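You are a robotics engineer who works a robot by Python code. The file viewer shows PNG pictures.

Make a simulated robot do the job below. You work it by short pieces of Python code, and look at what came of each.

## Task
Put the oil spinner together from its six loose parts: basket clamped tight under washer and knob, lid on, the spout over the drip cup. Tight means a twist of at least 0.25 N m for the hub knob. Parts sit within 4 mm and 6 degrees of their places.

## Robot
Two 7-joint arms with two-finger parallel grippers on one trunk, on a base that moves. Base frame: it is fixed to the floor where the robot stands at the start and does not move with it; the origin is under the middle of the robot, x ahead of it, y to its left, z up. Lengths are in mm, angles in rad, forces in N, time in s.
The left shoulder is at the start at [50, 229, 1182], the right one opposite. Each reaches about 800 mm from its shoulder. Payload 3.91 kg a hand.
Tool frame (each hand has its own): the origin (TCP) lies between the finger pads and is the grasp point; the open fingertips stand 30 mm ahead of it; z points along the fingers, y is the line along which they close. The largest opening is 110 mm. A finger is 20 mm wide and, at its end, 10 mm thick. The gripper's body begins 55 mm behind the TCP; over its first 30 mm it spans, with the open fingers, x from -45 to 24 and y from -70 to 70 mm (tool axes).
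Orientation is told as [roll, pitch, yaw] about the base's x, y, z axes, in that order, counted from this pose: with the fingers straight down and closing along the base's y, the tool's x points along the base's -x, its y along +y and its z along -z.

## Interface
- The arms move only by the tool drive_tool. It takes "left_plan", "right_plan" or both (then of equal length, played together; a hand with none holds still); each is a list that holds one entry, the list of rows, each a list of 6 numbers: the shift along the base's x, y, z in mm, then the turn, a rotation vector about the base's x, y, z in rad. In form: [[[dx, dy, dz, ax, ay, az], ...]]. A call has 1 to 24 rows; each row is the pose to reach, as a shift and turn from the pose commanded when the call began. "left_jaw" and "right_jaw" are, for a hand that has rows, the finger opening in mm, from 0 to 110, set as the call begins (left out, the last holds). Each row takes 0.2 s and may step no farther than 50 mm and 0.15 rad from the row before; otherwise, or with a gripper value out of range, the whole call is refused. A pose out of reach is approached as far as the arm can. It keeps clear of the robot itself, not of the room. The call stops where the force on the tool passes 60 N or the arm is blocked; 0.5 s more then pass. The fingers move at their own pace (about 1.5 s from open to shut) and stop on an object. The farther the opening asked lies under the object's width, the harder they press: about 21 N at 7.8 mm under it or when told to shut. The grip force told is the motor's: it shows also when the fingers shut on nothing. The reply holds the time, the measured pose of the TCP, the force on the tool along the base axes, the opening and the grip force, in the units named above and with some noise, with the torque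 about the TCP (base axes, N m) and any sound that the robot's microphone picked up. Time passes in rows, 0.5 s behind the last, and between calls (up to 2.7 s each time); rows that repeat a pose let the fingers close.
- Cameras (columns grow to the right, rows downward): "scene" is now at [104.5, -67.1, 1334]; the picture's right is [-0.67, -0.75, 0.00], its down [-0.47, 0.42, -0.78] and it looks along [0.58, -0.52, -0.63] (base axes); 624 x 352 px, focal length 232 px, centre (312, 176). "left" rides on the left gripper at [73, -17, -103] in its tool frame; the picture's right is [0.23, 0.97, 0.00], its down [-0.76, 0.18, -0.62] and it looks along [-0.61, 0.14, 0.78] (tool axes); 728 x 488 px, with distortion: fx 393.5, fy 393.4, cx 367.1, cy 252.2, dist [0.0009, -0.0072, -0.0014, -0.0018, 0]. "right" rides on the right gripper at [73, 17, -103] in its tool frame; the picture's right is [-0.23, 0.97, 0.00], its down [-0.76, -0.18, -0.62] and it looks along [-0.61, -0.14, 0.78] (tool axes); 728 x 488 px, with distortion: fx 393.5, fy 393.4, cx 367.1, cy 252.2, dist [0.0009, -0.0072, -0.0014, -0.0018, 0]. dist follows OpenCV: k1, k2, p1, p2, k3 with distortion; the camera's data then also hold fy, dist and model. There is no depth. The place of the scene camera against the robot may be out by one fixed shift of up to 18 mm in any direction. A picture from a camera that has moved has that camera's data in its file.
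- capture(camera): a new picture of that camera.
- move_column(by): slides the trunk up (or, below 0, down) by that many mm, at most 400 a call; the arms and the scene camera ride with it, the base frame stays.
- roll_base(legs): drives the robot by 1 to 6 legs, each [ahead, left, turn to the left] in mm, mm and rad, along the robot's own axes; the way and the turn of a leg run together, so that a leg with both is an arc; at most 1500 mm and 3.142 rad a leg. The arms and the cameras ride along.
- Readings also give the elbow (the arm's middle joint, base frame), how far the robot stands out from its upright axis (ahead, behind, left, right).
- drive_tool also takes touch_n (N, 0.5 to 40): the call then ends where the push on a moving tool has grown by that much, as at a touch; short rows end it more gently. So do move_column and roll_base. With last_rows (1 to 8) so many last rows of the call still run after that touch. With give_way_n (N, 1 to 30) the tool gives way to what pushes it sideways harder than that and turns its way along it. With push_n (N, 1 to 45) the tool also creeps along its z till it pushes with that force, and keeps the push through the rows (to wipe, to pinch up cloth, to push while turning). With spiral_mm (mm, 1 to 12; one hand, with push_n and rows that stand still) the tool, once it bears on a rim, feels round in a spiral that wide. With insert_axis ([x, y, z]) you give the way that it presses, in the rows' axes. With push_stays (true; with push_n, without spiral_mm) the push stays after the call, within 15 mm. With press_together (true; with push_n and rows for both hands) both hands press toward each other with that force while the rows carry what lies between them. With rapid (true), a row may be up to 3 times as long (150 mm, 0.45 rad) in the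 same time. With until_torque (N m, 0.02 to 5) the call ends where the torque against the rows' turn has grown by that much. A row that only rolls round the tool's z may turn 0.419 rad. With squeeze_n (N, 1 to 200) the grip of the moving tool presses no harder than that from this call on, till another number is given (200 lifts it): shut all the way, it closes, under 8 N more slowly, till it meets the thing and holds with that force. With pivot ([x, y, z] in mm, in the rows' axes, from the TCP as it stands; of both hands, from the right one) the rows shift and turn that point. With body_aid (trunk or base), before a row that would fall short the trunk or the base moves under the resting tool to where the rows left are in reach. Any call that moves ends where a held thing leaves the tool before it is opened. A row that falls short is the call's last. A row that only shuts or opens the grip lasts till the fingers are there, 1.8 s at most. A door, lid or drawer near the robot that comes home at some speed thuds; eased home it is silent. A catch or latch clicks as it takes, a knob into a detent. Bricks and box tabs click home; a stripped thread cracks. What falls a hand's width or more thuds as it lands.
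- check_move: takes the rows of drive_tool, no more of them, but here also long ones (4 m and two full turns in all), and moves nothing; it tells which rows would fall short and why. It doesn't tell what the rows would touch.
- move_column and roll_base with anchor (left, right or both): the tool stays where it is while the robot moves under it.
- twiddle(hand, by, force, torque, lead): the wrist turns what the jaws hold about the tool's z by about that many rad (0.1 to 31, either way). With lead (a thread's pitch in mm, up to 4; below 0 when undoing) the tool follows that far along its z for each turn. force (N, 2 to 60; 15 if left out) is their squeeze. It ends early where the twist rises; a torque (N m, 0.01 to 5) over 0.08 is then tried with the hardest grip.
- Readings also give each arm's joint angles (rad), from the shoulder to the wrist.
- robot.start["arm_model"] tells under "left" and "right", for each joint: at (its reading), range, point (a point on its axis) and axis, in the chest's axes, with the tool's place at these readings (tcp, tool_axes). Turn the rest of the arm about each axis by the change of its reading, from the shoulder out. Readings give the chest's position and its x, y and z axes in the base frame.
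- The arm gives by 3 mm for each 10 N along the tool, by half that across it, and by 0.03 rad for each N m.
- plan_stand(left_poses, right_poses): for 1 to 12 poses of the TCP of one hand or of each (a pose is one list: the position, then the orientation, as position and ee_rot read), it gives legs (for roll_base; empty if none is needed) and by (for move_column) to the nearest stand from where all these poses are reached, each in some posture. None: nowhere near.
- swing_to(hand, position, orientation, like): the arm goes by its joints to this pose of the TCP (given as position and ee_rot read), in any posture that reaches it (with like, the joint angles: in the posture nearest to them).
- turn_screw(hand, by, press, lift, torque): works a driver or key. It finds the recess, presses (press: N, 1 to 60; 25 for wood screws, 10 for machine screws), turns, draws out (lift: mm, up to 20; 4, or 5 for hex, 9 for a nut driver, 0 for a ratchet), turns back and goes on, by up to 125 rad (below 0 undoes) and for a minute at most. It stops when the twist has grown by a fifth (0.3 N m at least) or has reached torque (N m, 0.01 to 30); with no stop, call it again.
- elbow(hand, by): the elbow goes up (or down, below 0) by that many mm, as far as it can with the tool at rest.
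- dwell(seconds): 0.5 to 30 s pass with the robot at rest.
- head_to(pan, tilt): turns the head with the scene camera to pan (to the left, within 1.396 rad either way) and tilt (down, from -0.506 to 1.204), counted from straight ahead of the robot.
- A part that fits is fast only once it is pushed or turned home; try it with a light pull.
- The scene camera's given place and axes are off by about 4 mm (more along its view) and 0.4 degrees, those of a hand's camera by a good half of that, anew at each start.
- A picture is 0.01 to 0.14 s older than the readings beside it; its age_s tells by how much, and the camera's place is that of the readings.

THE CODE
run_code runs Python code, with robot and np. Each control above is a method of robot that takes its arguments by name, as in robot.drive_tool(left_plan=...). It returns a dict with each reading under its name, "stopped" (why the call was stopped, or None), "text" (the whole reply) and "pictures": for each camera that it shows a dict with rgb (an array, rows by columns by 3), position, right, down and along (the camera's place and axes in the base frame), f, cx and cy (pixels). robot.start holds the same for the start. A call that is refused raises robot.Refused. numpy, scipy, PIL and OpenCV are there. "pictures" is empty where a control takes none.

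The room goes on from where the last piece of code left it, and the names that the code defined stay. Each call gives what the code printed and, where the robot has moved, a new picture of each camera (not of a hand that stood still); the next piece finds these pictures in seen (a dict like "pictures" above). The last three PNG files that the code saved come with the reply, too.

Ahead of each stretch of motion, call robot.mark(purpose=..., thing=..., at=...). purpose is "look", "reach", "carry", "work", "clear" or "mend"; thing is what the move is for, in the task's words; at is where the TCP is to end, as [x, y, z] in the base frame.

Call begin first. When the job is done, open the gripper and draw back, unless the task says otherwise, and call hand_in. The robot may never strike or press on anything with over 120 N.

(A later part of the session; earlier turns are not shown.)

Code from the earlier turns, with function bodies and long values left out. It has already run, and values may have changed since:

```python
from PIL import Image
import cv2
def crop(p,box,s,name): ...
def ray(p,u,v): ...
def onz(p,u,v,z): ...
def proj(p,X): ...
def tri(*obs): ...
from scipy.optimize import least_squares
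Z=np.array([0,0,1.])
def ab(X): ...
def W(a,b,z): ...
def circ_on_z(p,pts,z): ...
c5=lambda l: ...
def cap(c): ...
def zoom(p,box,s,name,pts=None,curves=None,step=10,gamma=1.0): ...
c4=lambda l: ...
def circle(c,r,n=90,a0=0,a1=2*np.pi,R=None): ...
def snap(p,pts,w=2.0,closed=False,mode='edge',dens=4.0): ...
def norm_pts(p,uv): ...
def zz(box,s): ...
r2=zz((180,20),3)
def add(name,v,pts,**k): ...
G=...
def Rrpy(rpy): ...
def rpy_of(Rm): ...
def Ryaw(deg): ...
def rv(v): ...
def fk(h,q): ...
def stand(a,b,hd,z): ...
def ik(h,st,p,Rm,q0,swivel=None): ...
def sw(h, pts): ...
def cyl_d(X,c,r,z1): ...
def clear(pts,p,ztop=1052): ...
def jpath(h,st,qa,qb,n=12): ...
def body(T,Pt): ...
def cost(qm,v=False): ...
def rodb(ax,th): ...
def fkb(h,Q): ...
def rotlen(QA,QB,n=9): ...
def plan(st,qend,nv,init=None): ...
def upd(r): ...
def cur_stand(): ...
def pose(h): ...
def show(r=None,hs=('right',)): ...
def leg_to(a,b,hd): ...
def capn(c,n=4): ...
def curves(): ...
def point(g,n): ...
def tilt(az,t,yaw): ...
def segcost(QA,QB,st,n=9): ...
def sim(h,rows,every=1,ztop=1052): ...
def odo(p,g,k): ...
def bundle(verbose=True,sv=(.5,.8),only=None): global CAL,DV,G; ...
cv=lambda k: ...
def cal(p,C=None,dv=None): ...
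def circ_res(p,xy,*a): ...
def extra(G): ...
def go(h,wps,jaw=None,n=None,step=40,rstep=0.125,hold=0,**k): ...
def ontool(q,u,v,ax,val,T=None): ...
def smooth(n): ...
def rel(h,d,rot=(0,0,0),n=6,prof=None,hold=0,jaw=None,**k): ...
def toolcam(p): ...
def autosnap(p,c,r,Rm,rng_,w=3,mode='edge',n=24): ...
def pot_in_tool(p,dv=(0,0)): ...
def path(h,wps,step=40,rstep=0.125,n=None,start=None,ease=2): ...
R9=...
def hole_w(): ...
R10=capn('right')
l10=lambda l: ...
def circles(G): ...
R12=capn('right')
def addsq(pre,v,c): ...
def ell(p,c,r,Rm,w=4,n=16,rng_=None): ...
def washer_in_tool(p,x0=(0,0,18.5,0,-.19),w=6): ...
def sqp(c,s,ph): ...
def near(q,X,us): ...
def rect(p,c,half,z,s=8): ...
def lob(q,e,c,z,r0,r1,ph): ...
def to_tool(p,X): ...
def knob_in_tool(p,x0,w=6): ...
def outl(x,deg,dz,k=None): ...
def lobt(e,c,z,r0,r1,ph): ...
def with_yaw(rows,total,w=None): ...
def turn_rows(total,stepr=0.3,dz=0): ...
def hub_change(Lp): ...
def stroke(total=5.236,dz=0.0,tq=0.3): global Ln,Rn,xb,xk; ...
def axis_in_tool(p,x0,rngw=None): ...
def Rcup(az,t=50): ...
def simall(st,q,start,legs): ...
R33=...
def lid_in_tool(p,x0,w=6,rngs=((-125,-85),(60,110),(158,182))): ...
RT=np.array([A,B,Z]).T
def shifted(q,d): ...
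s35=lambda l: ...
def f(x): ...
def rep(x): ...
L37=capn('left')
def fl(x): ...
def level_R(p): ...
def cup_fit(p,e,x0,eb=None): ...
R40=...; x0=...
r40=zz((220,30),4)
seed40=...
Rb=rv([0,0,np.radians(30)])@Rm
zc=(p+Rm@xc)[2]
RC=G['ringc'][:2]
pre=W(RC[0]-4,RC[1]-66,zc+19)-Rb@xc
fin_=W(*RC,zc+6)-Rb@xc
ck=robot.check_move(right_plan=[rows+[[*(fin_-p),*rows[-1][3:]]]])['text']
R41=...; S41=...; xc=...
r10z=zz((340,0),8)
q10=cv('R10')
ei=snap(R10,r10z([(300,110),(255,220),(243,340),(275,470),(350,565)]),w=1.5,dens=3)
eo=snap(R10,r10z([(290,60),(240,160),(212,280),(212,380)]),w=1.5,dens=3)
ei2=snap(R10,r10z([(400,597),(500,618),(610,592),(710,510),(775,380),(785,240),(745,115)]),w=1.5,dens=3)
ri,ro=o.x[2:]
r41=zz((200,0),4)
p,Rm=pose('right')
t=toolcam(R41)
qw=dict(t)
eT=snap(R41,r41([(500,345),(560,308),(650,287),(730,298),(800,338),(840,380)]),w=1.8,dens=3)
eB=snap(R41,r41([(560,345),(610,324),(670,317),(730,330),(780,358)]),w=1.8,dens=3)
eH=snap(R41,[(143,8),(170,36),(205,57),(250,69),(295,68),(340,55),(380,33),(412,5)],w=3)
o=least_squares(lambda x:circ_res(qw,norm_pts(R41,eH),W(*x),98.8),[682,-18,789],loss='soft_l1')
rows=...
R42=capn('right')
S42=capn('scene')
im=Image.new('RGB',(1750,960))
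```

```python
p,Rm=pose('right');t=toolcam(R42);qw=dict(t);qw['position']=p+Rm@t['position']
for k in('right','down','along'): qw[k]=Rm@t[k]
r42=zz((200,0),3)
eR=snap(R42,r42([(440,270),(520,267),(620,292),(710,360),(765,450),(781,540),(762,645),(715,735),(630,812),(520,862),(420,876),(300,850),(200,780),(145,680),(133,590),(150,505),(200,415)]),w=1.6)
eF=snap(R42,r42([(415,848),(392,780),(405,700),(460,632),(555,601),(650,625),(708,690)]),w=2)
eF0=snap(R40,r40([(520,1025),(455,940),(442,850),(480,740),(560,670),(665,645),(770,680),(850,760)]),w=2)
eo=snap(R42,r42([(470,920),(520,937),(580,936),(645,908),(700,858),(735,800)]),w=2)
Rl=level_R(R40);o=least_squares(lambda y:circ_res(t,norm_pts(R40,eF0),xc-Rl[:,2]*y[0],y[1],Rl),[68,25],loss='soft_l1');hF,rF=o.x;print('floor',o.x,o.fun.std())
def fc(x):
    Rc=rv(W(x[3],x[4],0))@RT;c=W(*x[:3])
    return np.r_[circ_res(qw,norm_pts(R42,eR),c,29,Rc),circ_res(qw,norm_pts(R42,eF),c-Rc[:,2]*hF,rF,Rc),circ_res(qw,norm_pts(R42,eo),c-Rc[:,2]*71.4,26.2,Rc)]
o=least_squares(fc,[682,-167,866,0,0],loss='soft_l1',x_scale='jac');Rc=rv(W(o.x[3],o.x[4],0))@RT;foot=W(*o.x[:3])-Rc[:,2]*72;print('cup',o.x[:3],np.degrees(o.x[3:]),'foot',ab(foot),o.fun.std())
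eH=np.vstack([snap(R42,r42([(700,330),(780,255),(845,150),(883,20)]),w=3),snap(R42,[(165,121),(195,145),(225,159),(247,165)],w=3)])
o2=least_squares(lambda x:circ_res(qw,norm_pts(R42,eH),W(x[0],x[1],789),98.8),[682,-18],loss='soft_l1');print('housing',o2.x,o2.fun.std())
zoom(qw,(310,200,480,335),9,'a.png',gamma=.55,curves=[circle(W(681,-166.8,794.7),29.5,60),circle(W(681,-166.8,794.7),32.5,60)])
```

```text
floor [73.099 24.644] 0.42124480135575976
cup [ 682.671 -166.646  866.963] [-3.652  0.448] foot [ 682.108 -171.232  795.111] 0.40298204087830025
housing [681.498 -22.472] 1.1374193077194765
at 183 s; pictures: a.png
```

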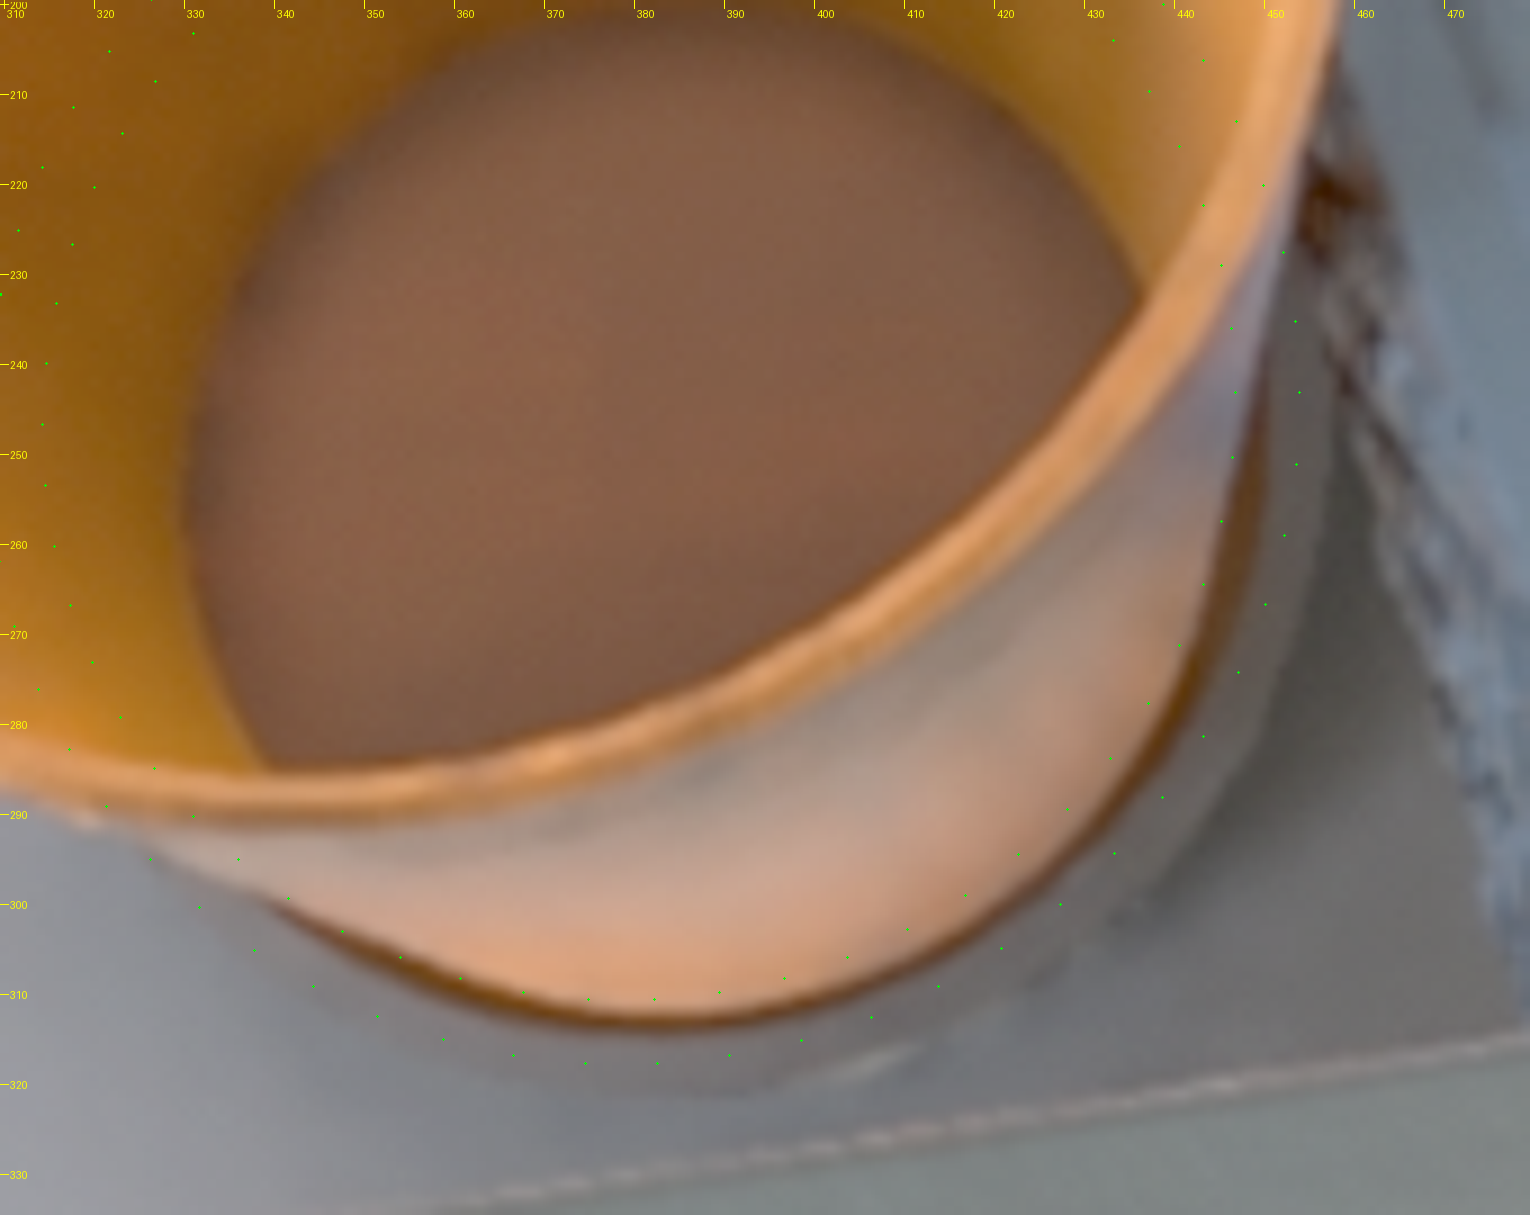

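```python
q33=cal(R33);zoom(q33,(80,165,240,315),8,'a.png',gamma=.5)
r33=zz((100,0),3)
eo_=snap(R33,r33([(70,552),(150,596),(250,648),(360,708)]),w=2.2);ei_=snap(R33,r33([(70,569),(150,612),(250,665),(350,720)]),w=2.2)
bo=np.array([ab(onz(q33,u,v,783.6)) for u,v in eo_])[:,1];print('foot of mat edge b',bo.mean(),bo.std())
for z in (787,789,791,793): print(z,np.array([ab(onz(q33,u,v,z)) for u,v in ei_])[:,1].mean())
# ring top height from three downward views
def ringfit(views):
    def f(x): return np.concatenate([circ_res(q_,xy,W(*x[:3]),x[3]) for q_,xy in views])
    o=least_squares(f,[682,-165.5,795,29.5],loss='cauchy',f_scale=.5);return o.x,np.median(np.abs(o.fun))
vs=[]
for P_,q_ in ((R9,cv('R9')),(R10,cv('R10')),(R12,cv('R12'))):
    e=ell(q_,W(681.6,-165.7,795.3),29.5,RT,w=1.8,rng_=(150,300) if P_ is not R12 else (250,330));vs.append((q_,norm_pts(P_,e)))
e42=snap(R42,zz((310,200),9)([(290,922),(450,997),(640,1036),(830,1010),(1000,925),(1150,780),(1245,600),(1270,450)]),w=1.3)
for z in (793,795,797,799):
    o=least_squares(lambda x:circ_res(qw,norm_pts(R42,e42),W(x[0],x[1],z),x[2]),[682,-167,29.5],loss='soft_l1');print('ring in this view',z,o.x,o.fun.std().round(2))
print(ringfit(vs))
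```

```text
foot of mat edge b -206.66984371784696 0.07852990101761448
787 -203.66202964922257
789 -205.44841024406617
791 -207.23479083890976
793 -209.02117143375335
ring in this view 793 [ 681.642 -167.994   30.222] 0.14
ring in this view 795 [ 681.774 -168.474   29.867] 0.14
ring in this view 797 [ 681.905 -168.953   29.513] 0.14
ring in this view 799 [ 682.037 -169.432   29.158] 0.14
(array([ 683.372, -165.481,  802.084,   29.443]), np.float64(0.16324550326157175))
at 183 s; pictures: a.png
```

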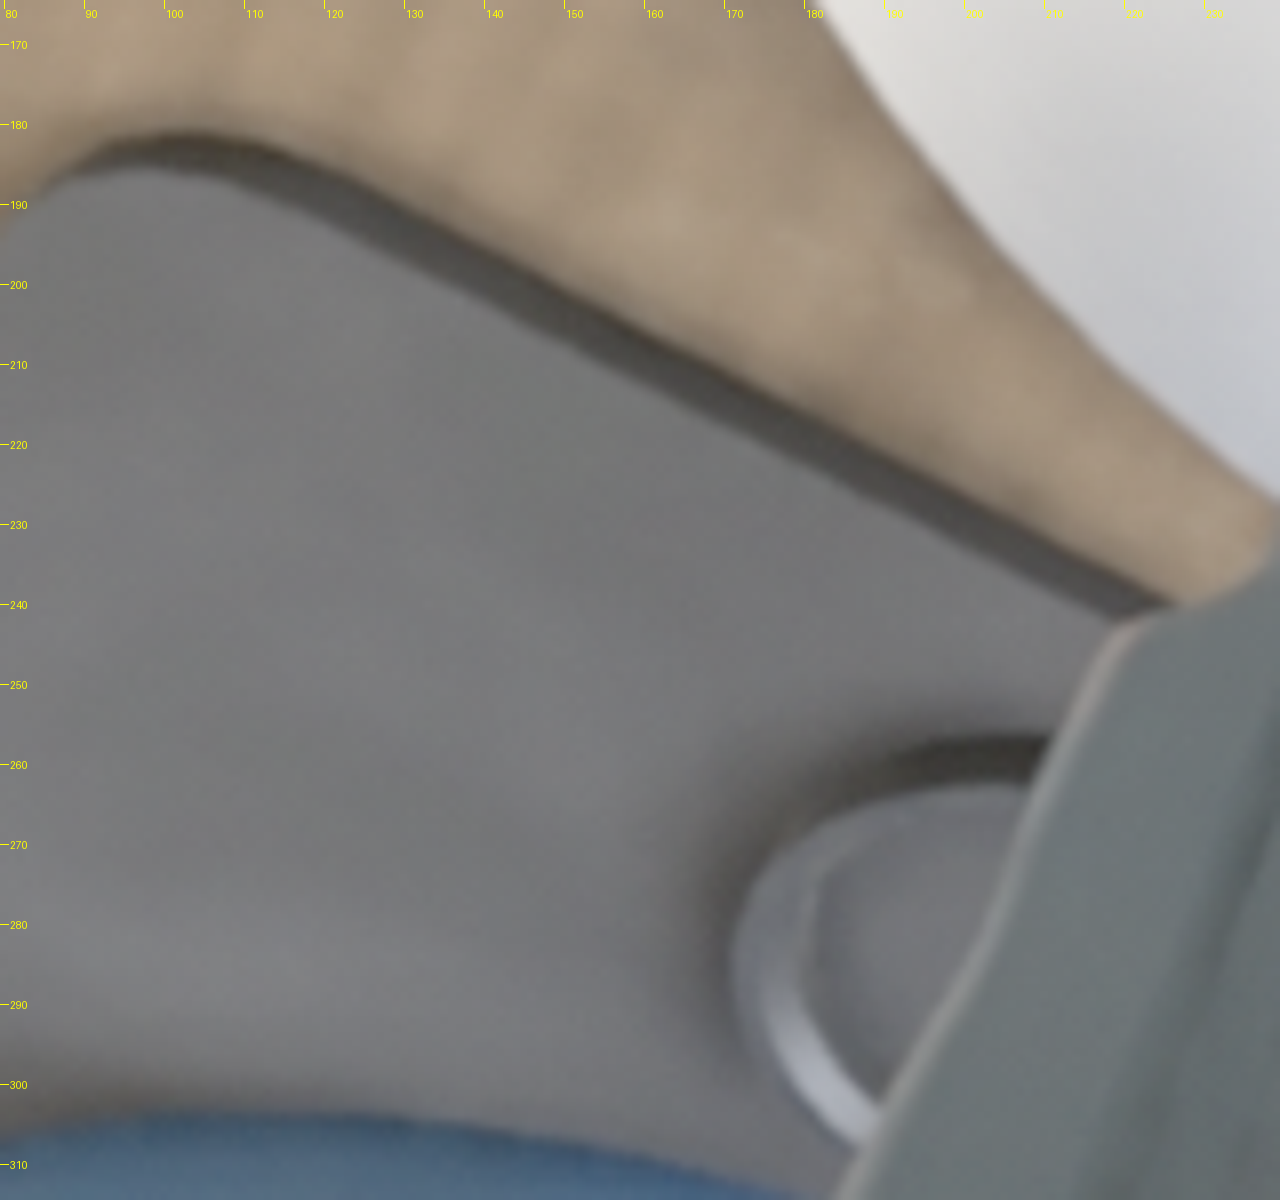

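```python
p,Rm=pose('right');foot=W(682.1,-171.4,792.5);rot=W(np.radians(3.6),np.radians(-.3),0)
d=W(681.9,-168.8,792.5)-(p+rv(rot)@(foot-p));print(ab(d))
robot.mark(purpose='mend',thing='drip cup',at=(p+d-Z*4).tolist())
rows=[[*(d*t-Z*z),*(rot*t)] for t,z in [(.5,0),(1,0.5),(1,2),(1,3.5),(1,5),(1,6.5),(1,8),(1,9.5)]]
show(robot.drive_tool(right_plan=[rows],touch_n=4))
R43=capn('right');S43=capn('scene')
def worldcam(P_):
    p,Rm=P_['tool'];t=toolcam(P_);qw=dict(t);qw['position']=p+Rm@t['position']
    for k in('right','down','along'): qw[k]=Rm@t[k]
    return qw
def cup_pose(P_,x0,rr=(165,420),rf=(0,200)):
    qw=worldcam(P_);x=np.array(x0,float)
    for w in (4,1.8):
        Rc=rv(W(x[3],x[4],0))@RT;c=W(*x[:3])
        eR=ell(qw,c,29,Rc,w=w if w<2 else 2.2,rng_=rr);eI=ell(qw,c,27.4,Rc,w=w if w<2 else 2.2,rng_=rr);eF=ell(qw,c-Rc[:,2]*hF,rF,Rc,w=w+1,rng_=rf)
        def fc(x):
            Rc=rv(W(x[3],x[4],0))@RT;c=W(*x[:3])
            return np.r_[circ_res(qw,norm_pts(P_,eR),c,29,Rc),circ_res(qw,norm_pts(P_,eI),c,27.4,Rc),circ_res(qw,norm_pts(P_,eF),c-Rc[:,2]*hF,rF,Rc)]
        o=least_squares(fc,x,loss='cauchy',f_scale=.7,x_scale='jac');x=o.x
    Rc=rv(W(x[3],x[4],0))@RT;print('cup',x[:3].round(1),'tilt',np.degrees(x[3:]).round(1),'foot',ab(W(*x[:3])-Rc[:,2]*75).round(1),np.median(np.abs(o.fun)).round(2));return x,[circle(W(*x[:3]),29,50,R=Rc@RT.T),circle(W(*x[:3])-Rc[:,2]*hF,rF,50,R=Rc@RT.T)]
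p2,Rm2=pose('right');c0=ab(p2+Rm2@(Rm.T@(W(682.67,-166.65,866.96)-p)))
xcup,cvs=cup_pose(R43,[*c0,0,0])
zoom(worldcam(R43),(220,60,520,340),4.5,'a.png',gamma=.6,step=20,curves=cvs+[circle(W(681.9,-168.9,797),29.5,60)])
```

```text
[-0.458 -0.495 -0.318]
  > right joints allow a turn about the tool's z of: [5.934, -0.349]
  > stopped in row 5 (right hand): the force on the tool changed by as much as was asked; the commanded pose now lies on the row's line, as far along as the tool got
STOPPED stopped in row 5 (right hand): the force on the tool changed by as much as was asked; the commanded pose now lies on the row's line, as far along as the tool got
t 184.6 stand [ 214.   54. 1196.] 34.8
right [ 680.6 -175.2  840. ] rpy [  0.1  54.  -97.9] F [-0.6 -0.5  0.3] T [-0.02 -0.01 -0.04] w 55.5 g 12.7
   q [ 0.42  1.75 -1.6   1.72  0.44  0.74 -2.69] elbow [ 551. -368. 1230.] sw 153
cup [ 681.6 -168.5  865.4] tilt [-0.1  0.1] foot [ 681.4 -168.6  790.4] 0.14
at 185 s; pictures: scene, right, a.png
```

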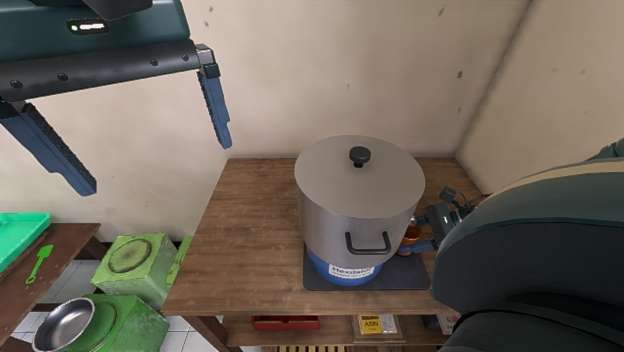

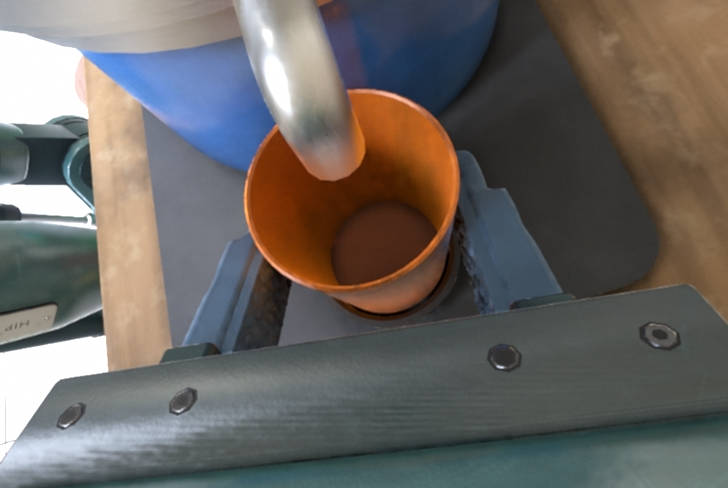

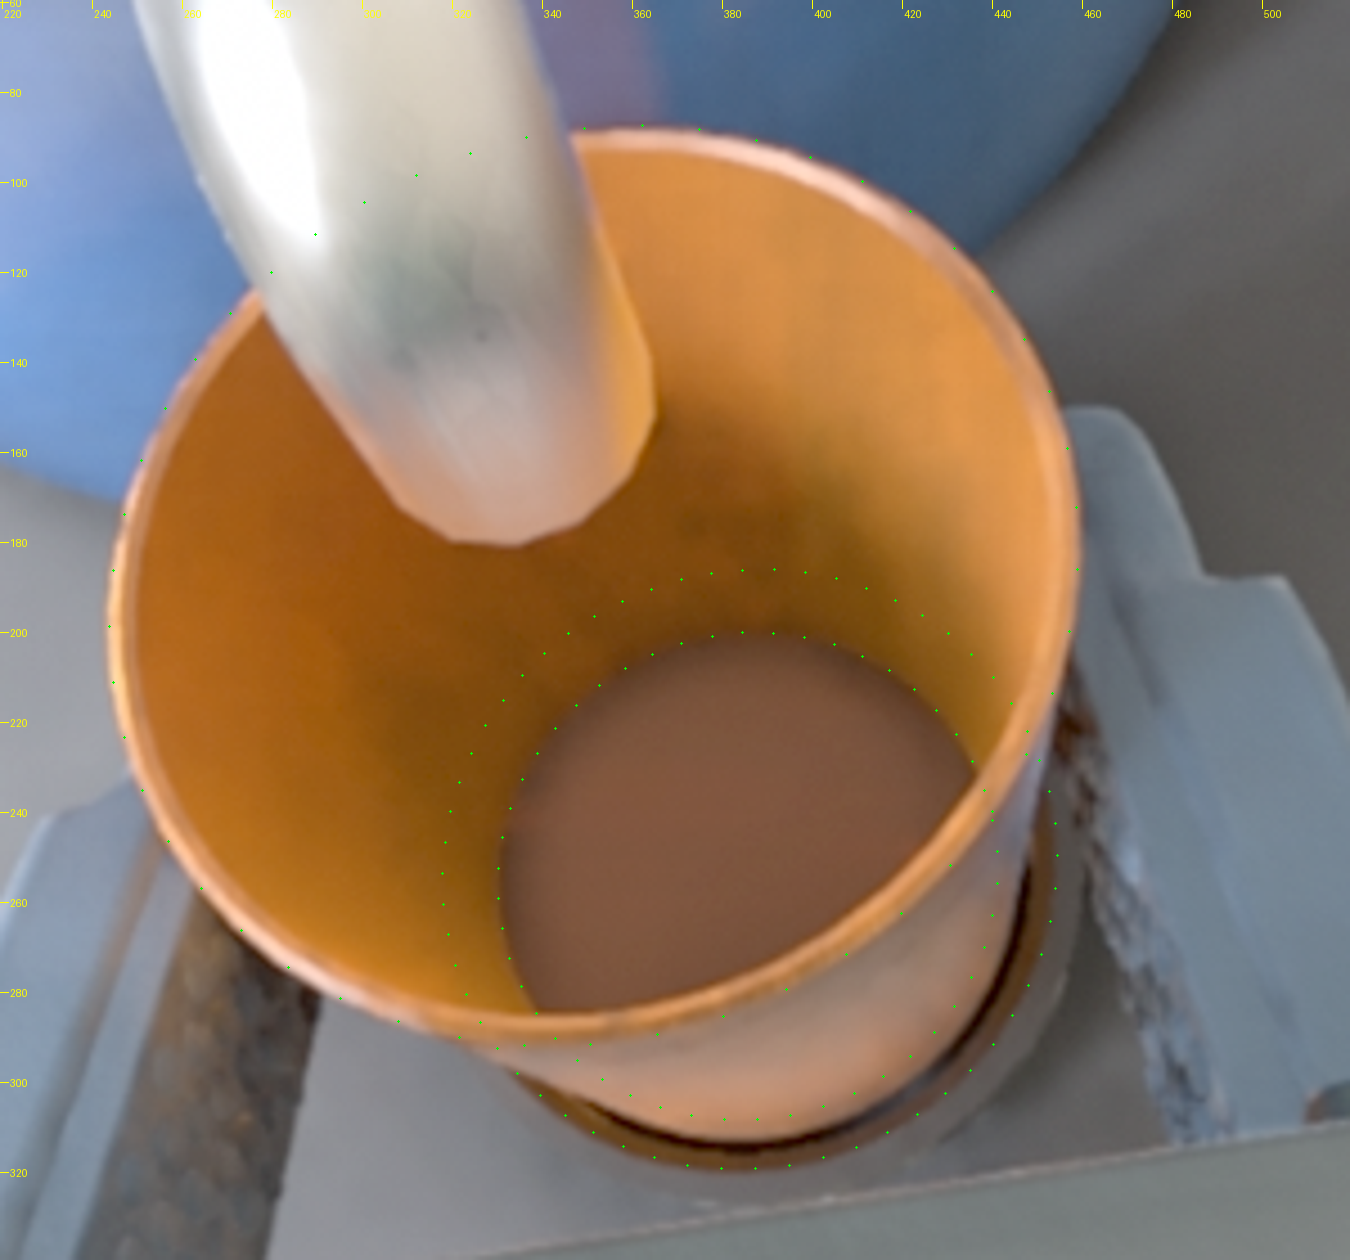

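```python
p,Rm=pose('right');back=-Rm[:,2]*130+Z*25
robot.mark(purpose='clear',thing='drip cup',at=(p+back).tolist())
show(robot.drive_tool(right_plan=[[[0,0,-1,0,0,0]]*2],right_jaw=78))
R44=capn('right');xcup2,cvs=cup_pose(R44,xcup)
qw=worldcam(R44);e=ell(qw,W(681.9,-168.9,797),29.5,RT,w=2.5,rng_=(235,350))
o=least_squares(lambda x:circ_res(qw,norm_pts(R44,e),W(x[0],x[1],797),29.5),[682,-168],loss='cauchy');print('ring',o.x,np.median(np.abs(o.fun)))
print('spout mouth',ab(onz(worldcam(R43),331,147.5,889)))
rows=path('right',[(p-Rm[:,2]*70,None),(p+back,None)],step=35);sim('right',rows,3,1070);ck=robot.check_move(right_plan=[rows])['text'];print(ck)
if ck.startswith('every'): show(robot.drive_tool(right_plan=[rows]))
R45=capn('right');S45=capn('scene',6);L45=capn('left')
print('lid picture change',np.abs(S45['rgb'][130:225,290:395].astype(int)-S41['rgb'][130:225,290:395]).mean(),cv2.phaseCorrelate(L37['rgb'][0:180,0:140,1].astype(np.float32),L45['rgb'][0:180,0:140,1].astype(np.float32)))
zoom(S45,(280,120,470,300),6,'a.png',gamma=.8,step=20)
zoom(qw,(200,40,540,340),4,'b.png',gamma=.7,step=20)
```

```text
> right joints allow a turn about the tool's z of: [5.934, -0.349]
t 185.1 stand [ 214.   54. 1196.] 34.8
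right [ 680.3 -173.6  837.1] rpy [  0.1  54.  -97.9] F [ 0.4 -1.  -0.2] T [ 0.01 -0.02  0.03] w 77.9 g 0.1
   q [ 0.42  1.75 -1.6   1.72  0.44  0.74 -2.7 ] elbow [ 552. -368. 1227.] sw 153
cup [ 681.2 -168.1  863.8] tilt [0.6 0. ] foot [ 681.2 -167.3  788.9] 0.27
ring [ 681.176 -167.693] 0.08980240977992815
spout mouth [ 683.03  -172.018  889.   ]
0 [ 679. -182.  842.] 0.0 [ 0.41  1.77 -1.61  1.72  0.44  0.77 -2.7 ] E [ 549. -368. 1233.] sw 154 [111, 290, 136]
3 [ 671. -243.  893.] 0.0 [ 0.37  1.93 -1.64  1.69  0.42  0.97 -2.68] E [ 529. -369. 1279.] sw 161 [172, 319, 110]
6 [ 666. -279.  941.] 0.0 [ 0.32  2.06 -1.64  1.67  0.41  1.13 -2.66] E [ 515. -362. 1315.] sw 164 [208, 342, 73]
every row is in reach
  > right joints allow a turn about the tool's z of: [6.109, -1.396]
t 187.2 stand [ 214.   54. 1196.] 34.8
right [ 665.2 -280.4  942.7] rpy [  0.1  54.  -97.9] F [ 0.4  0.7 -0.3] T [-0.01  0.02  0.01] w 77.9 g 0.0
   q [ 0.37  2.06 -1.66  1.67  0.38  1.12 -2.63] elbow [ 506. -367. 1316.] sw 162
lid picture change 0.5595321637426901 ((-0.004150074107087676, 0.015348487798291899), 0.9732210915765644)
at 187 s; pictures: scene, right, a.png, b.png
```

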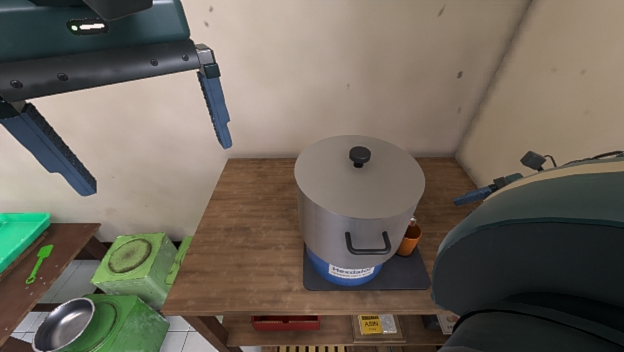

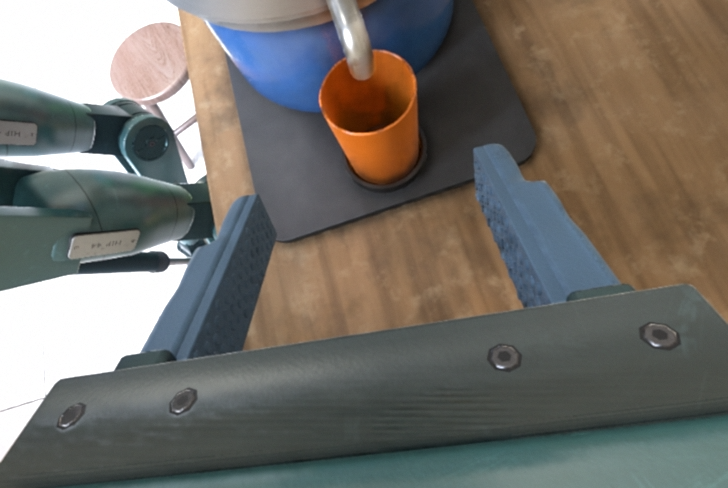

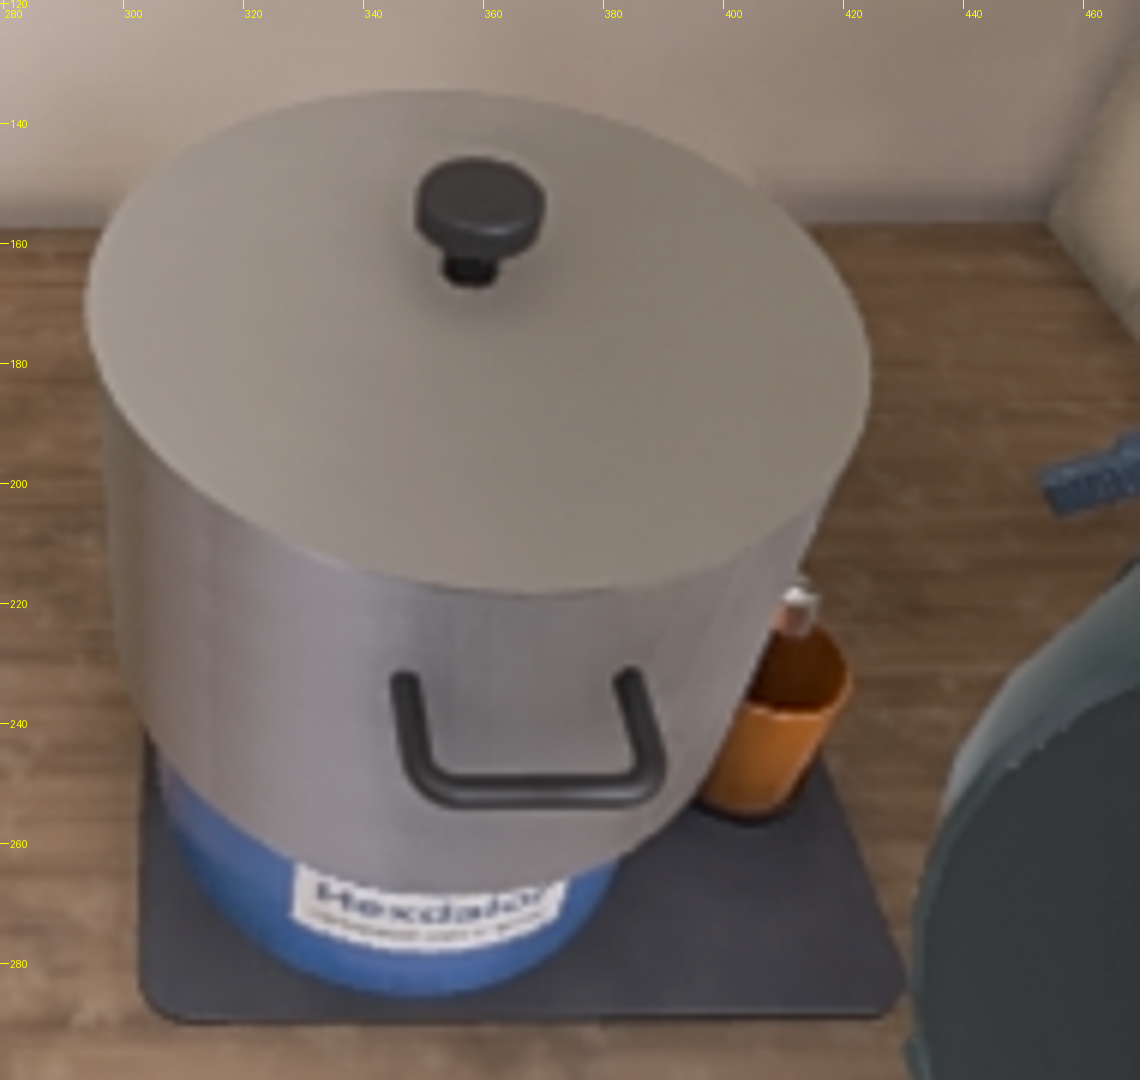

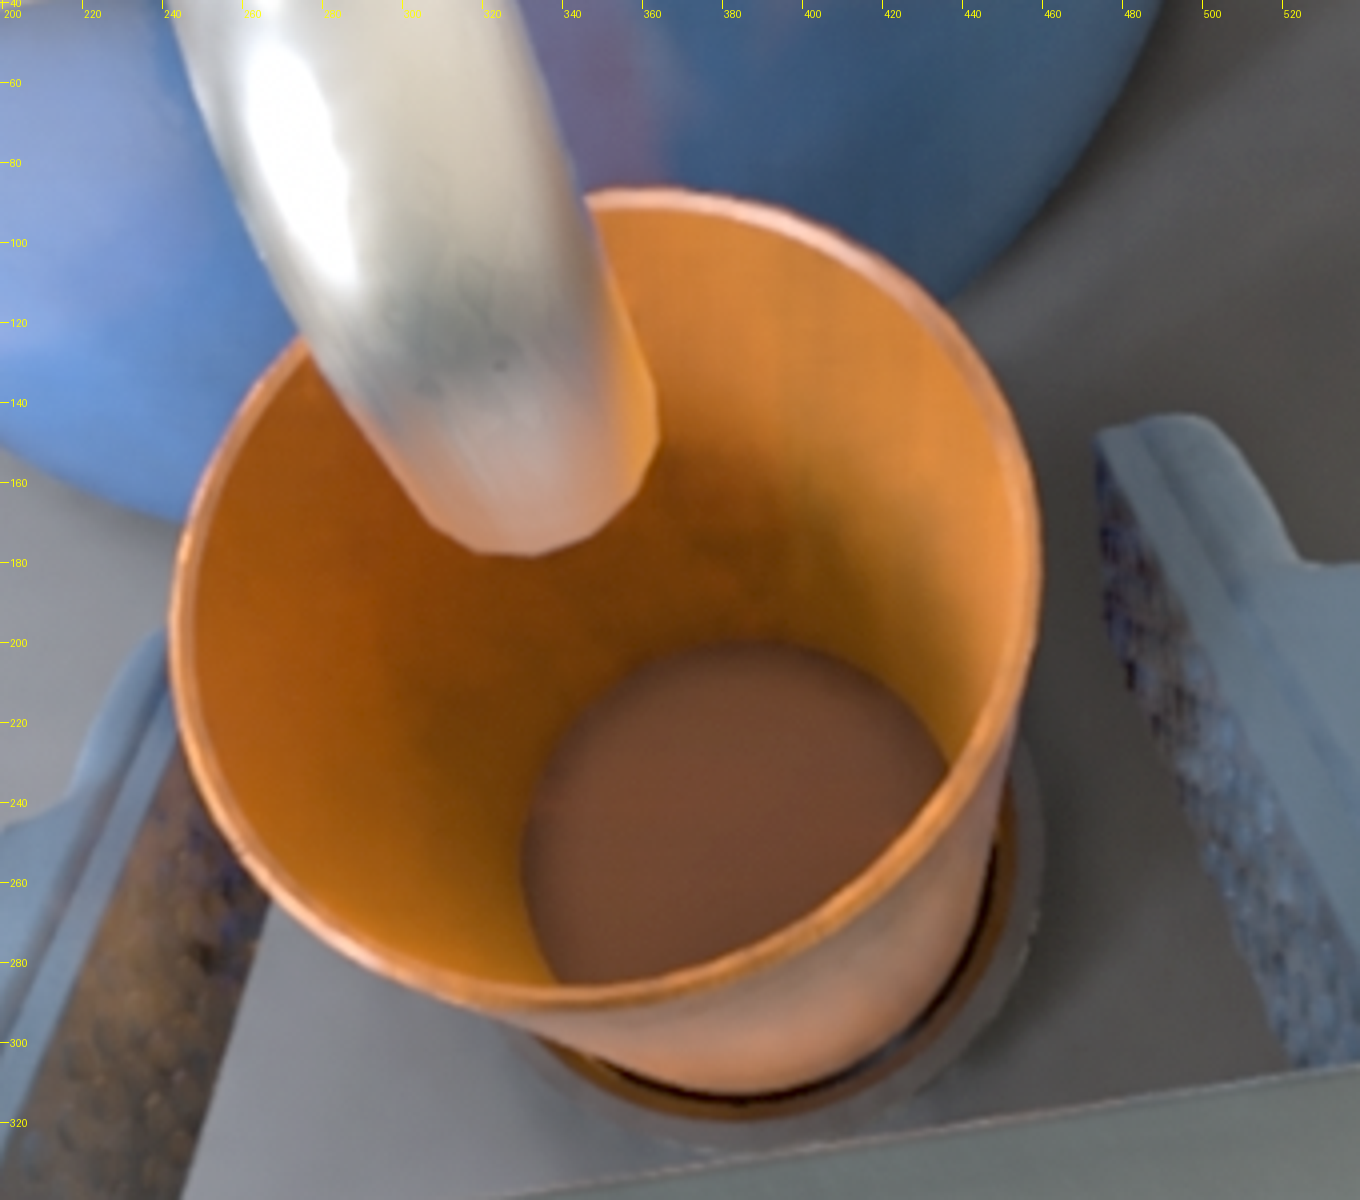

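Request:
hand_in()

```text
Handed in.
```

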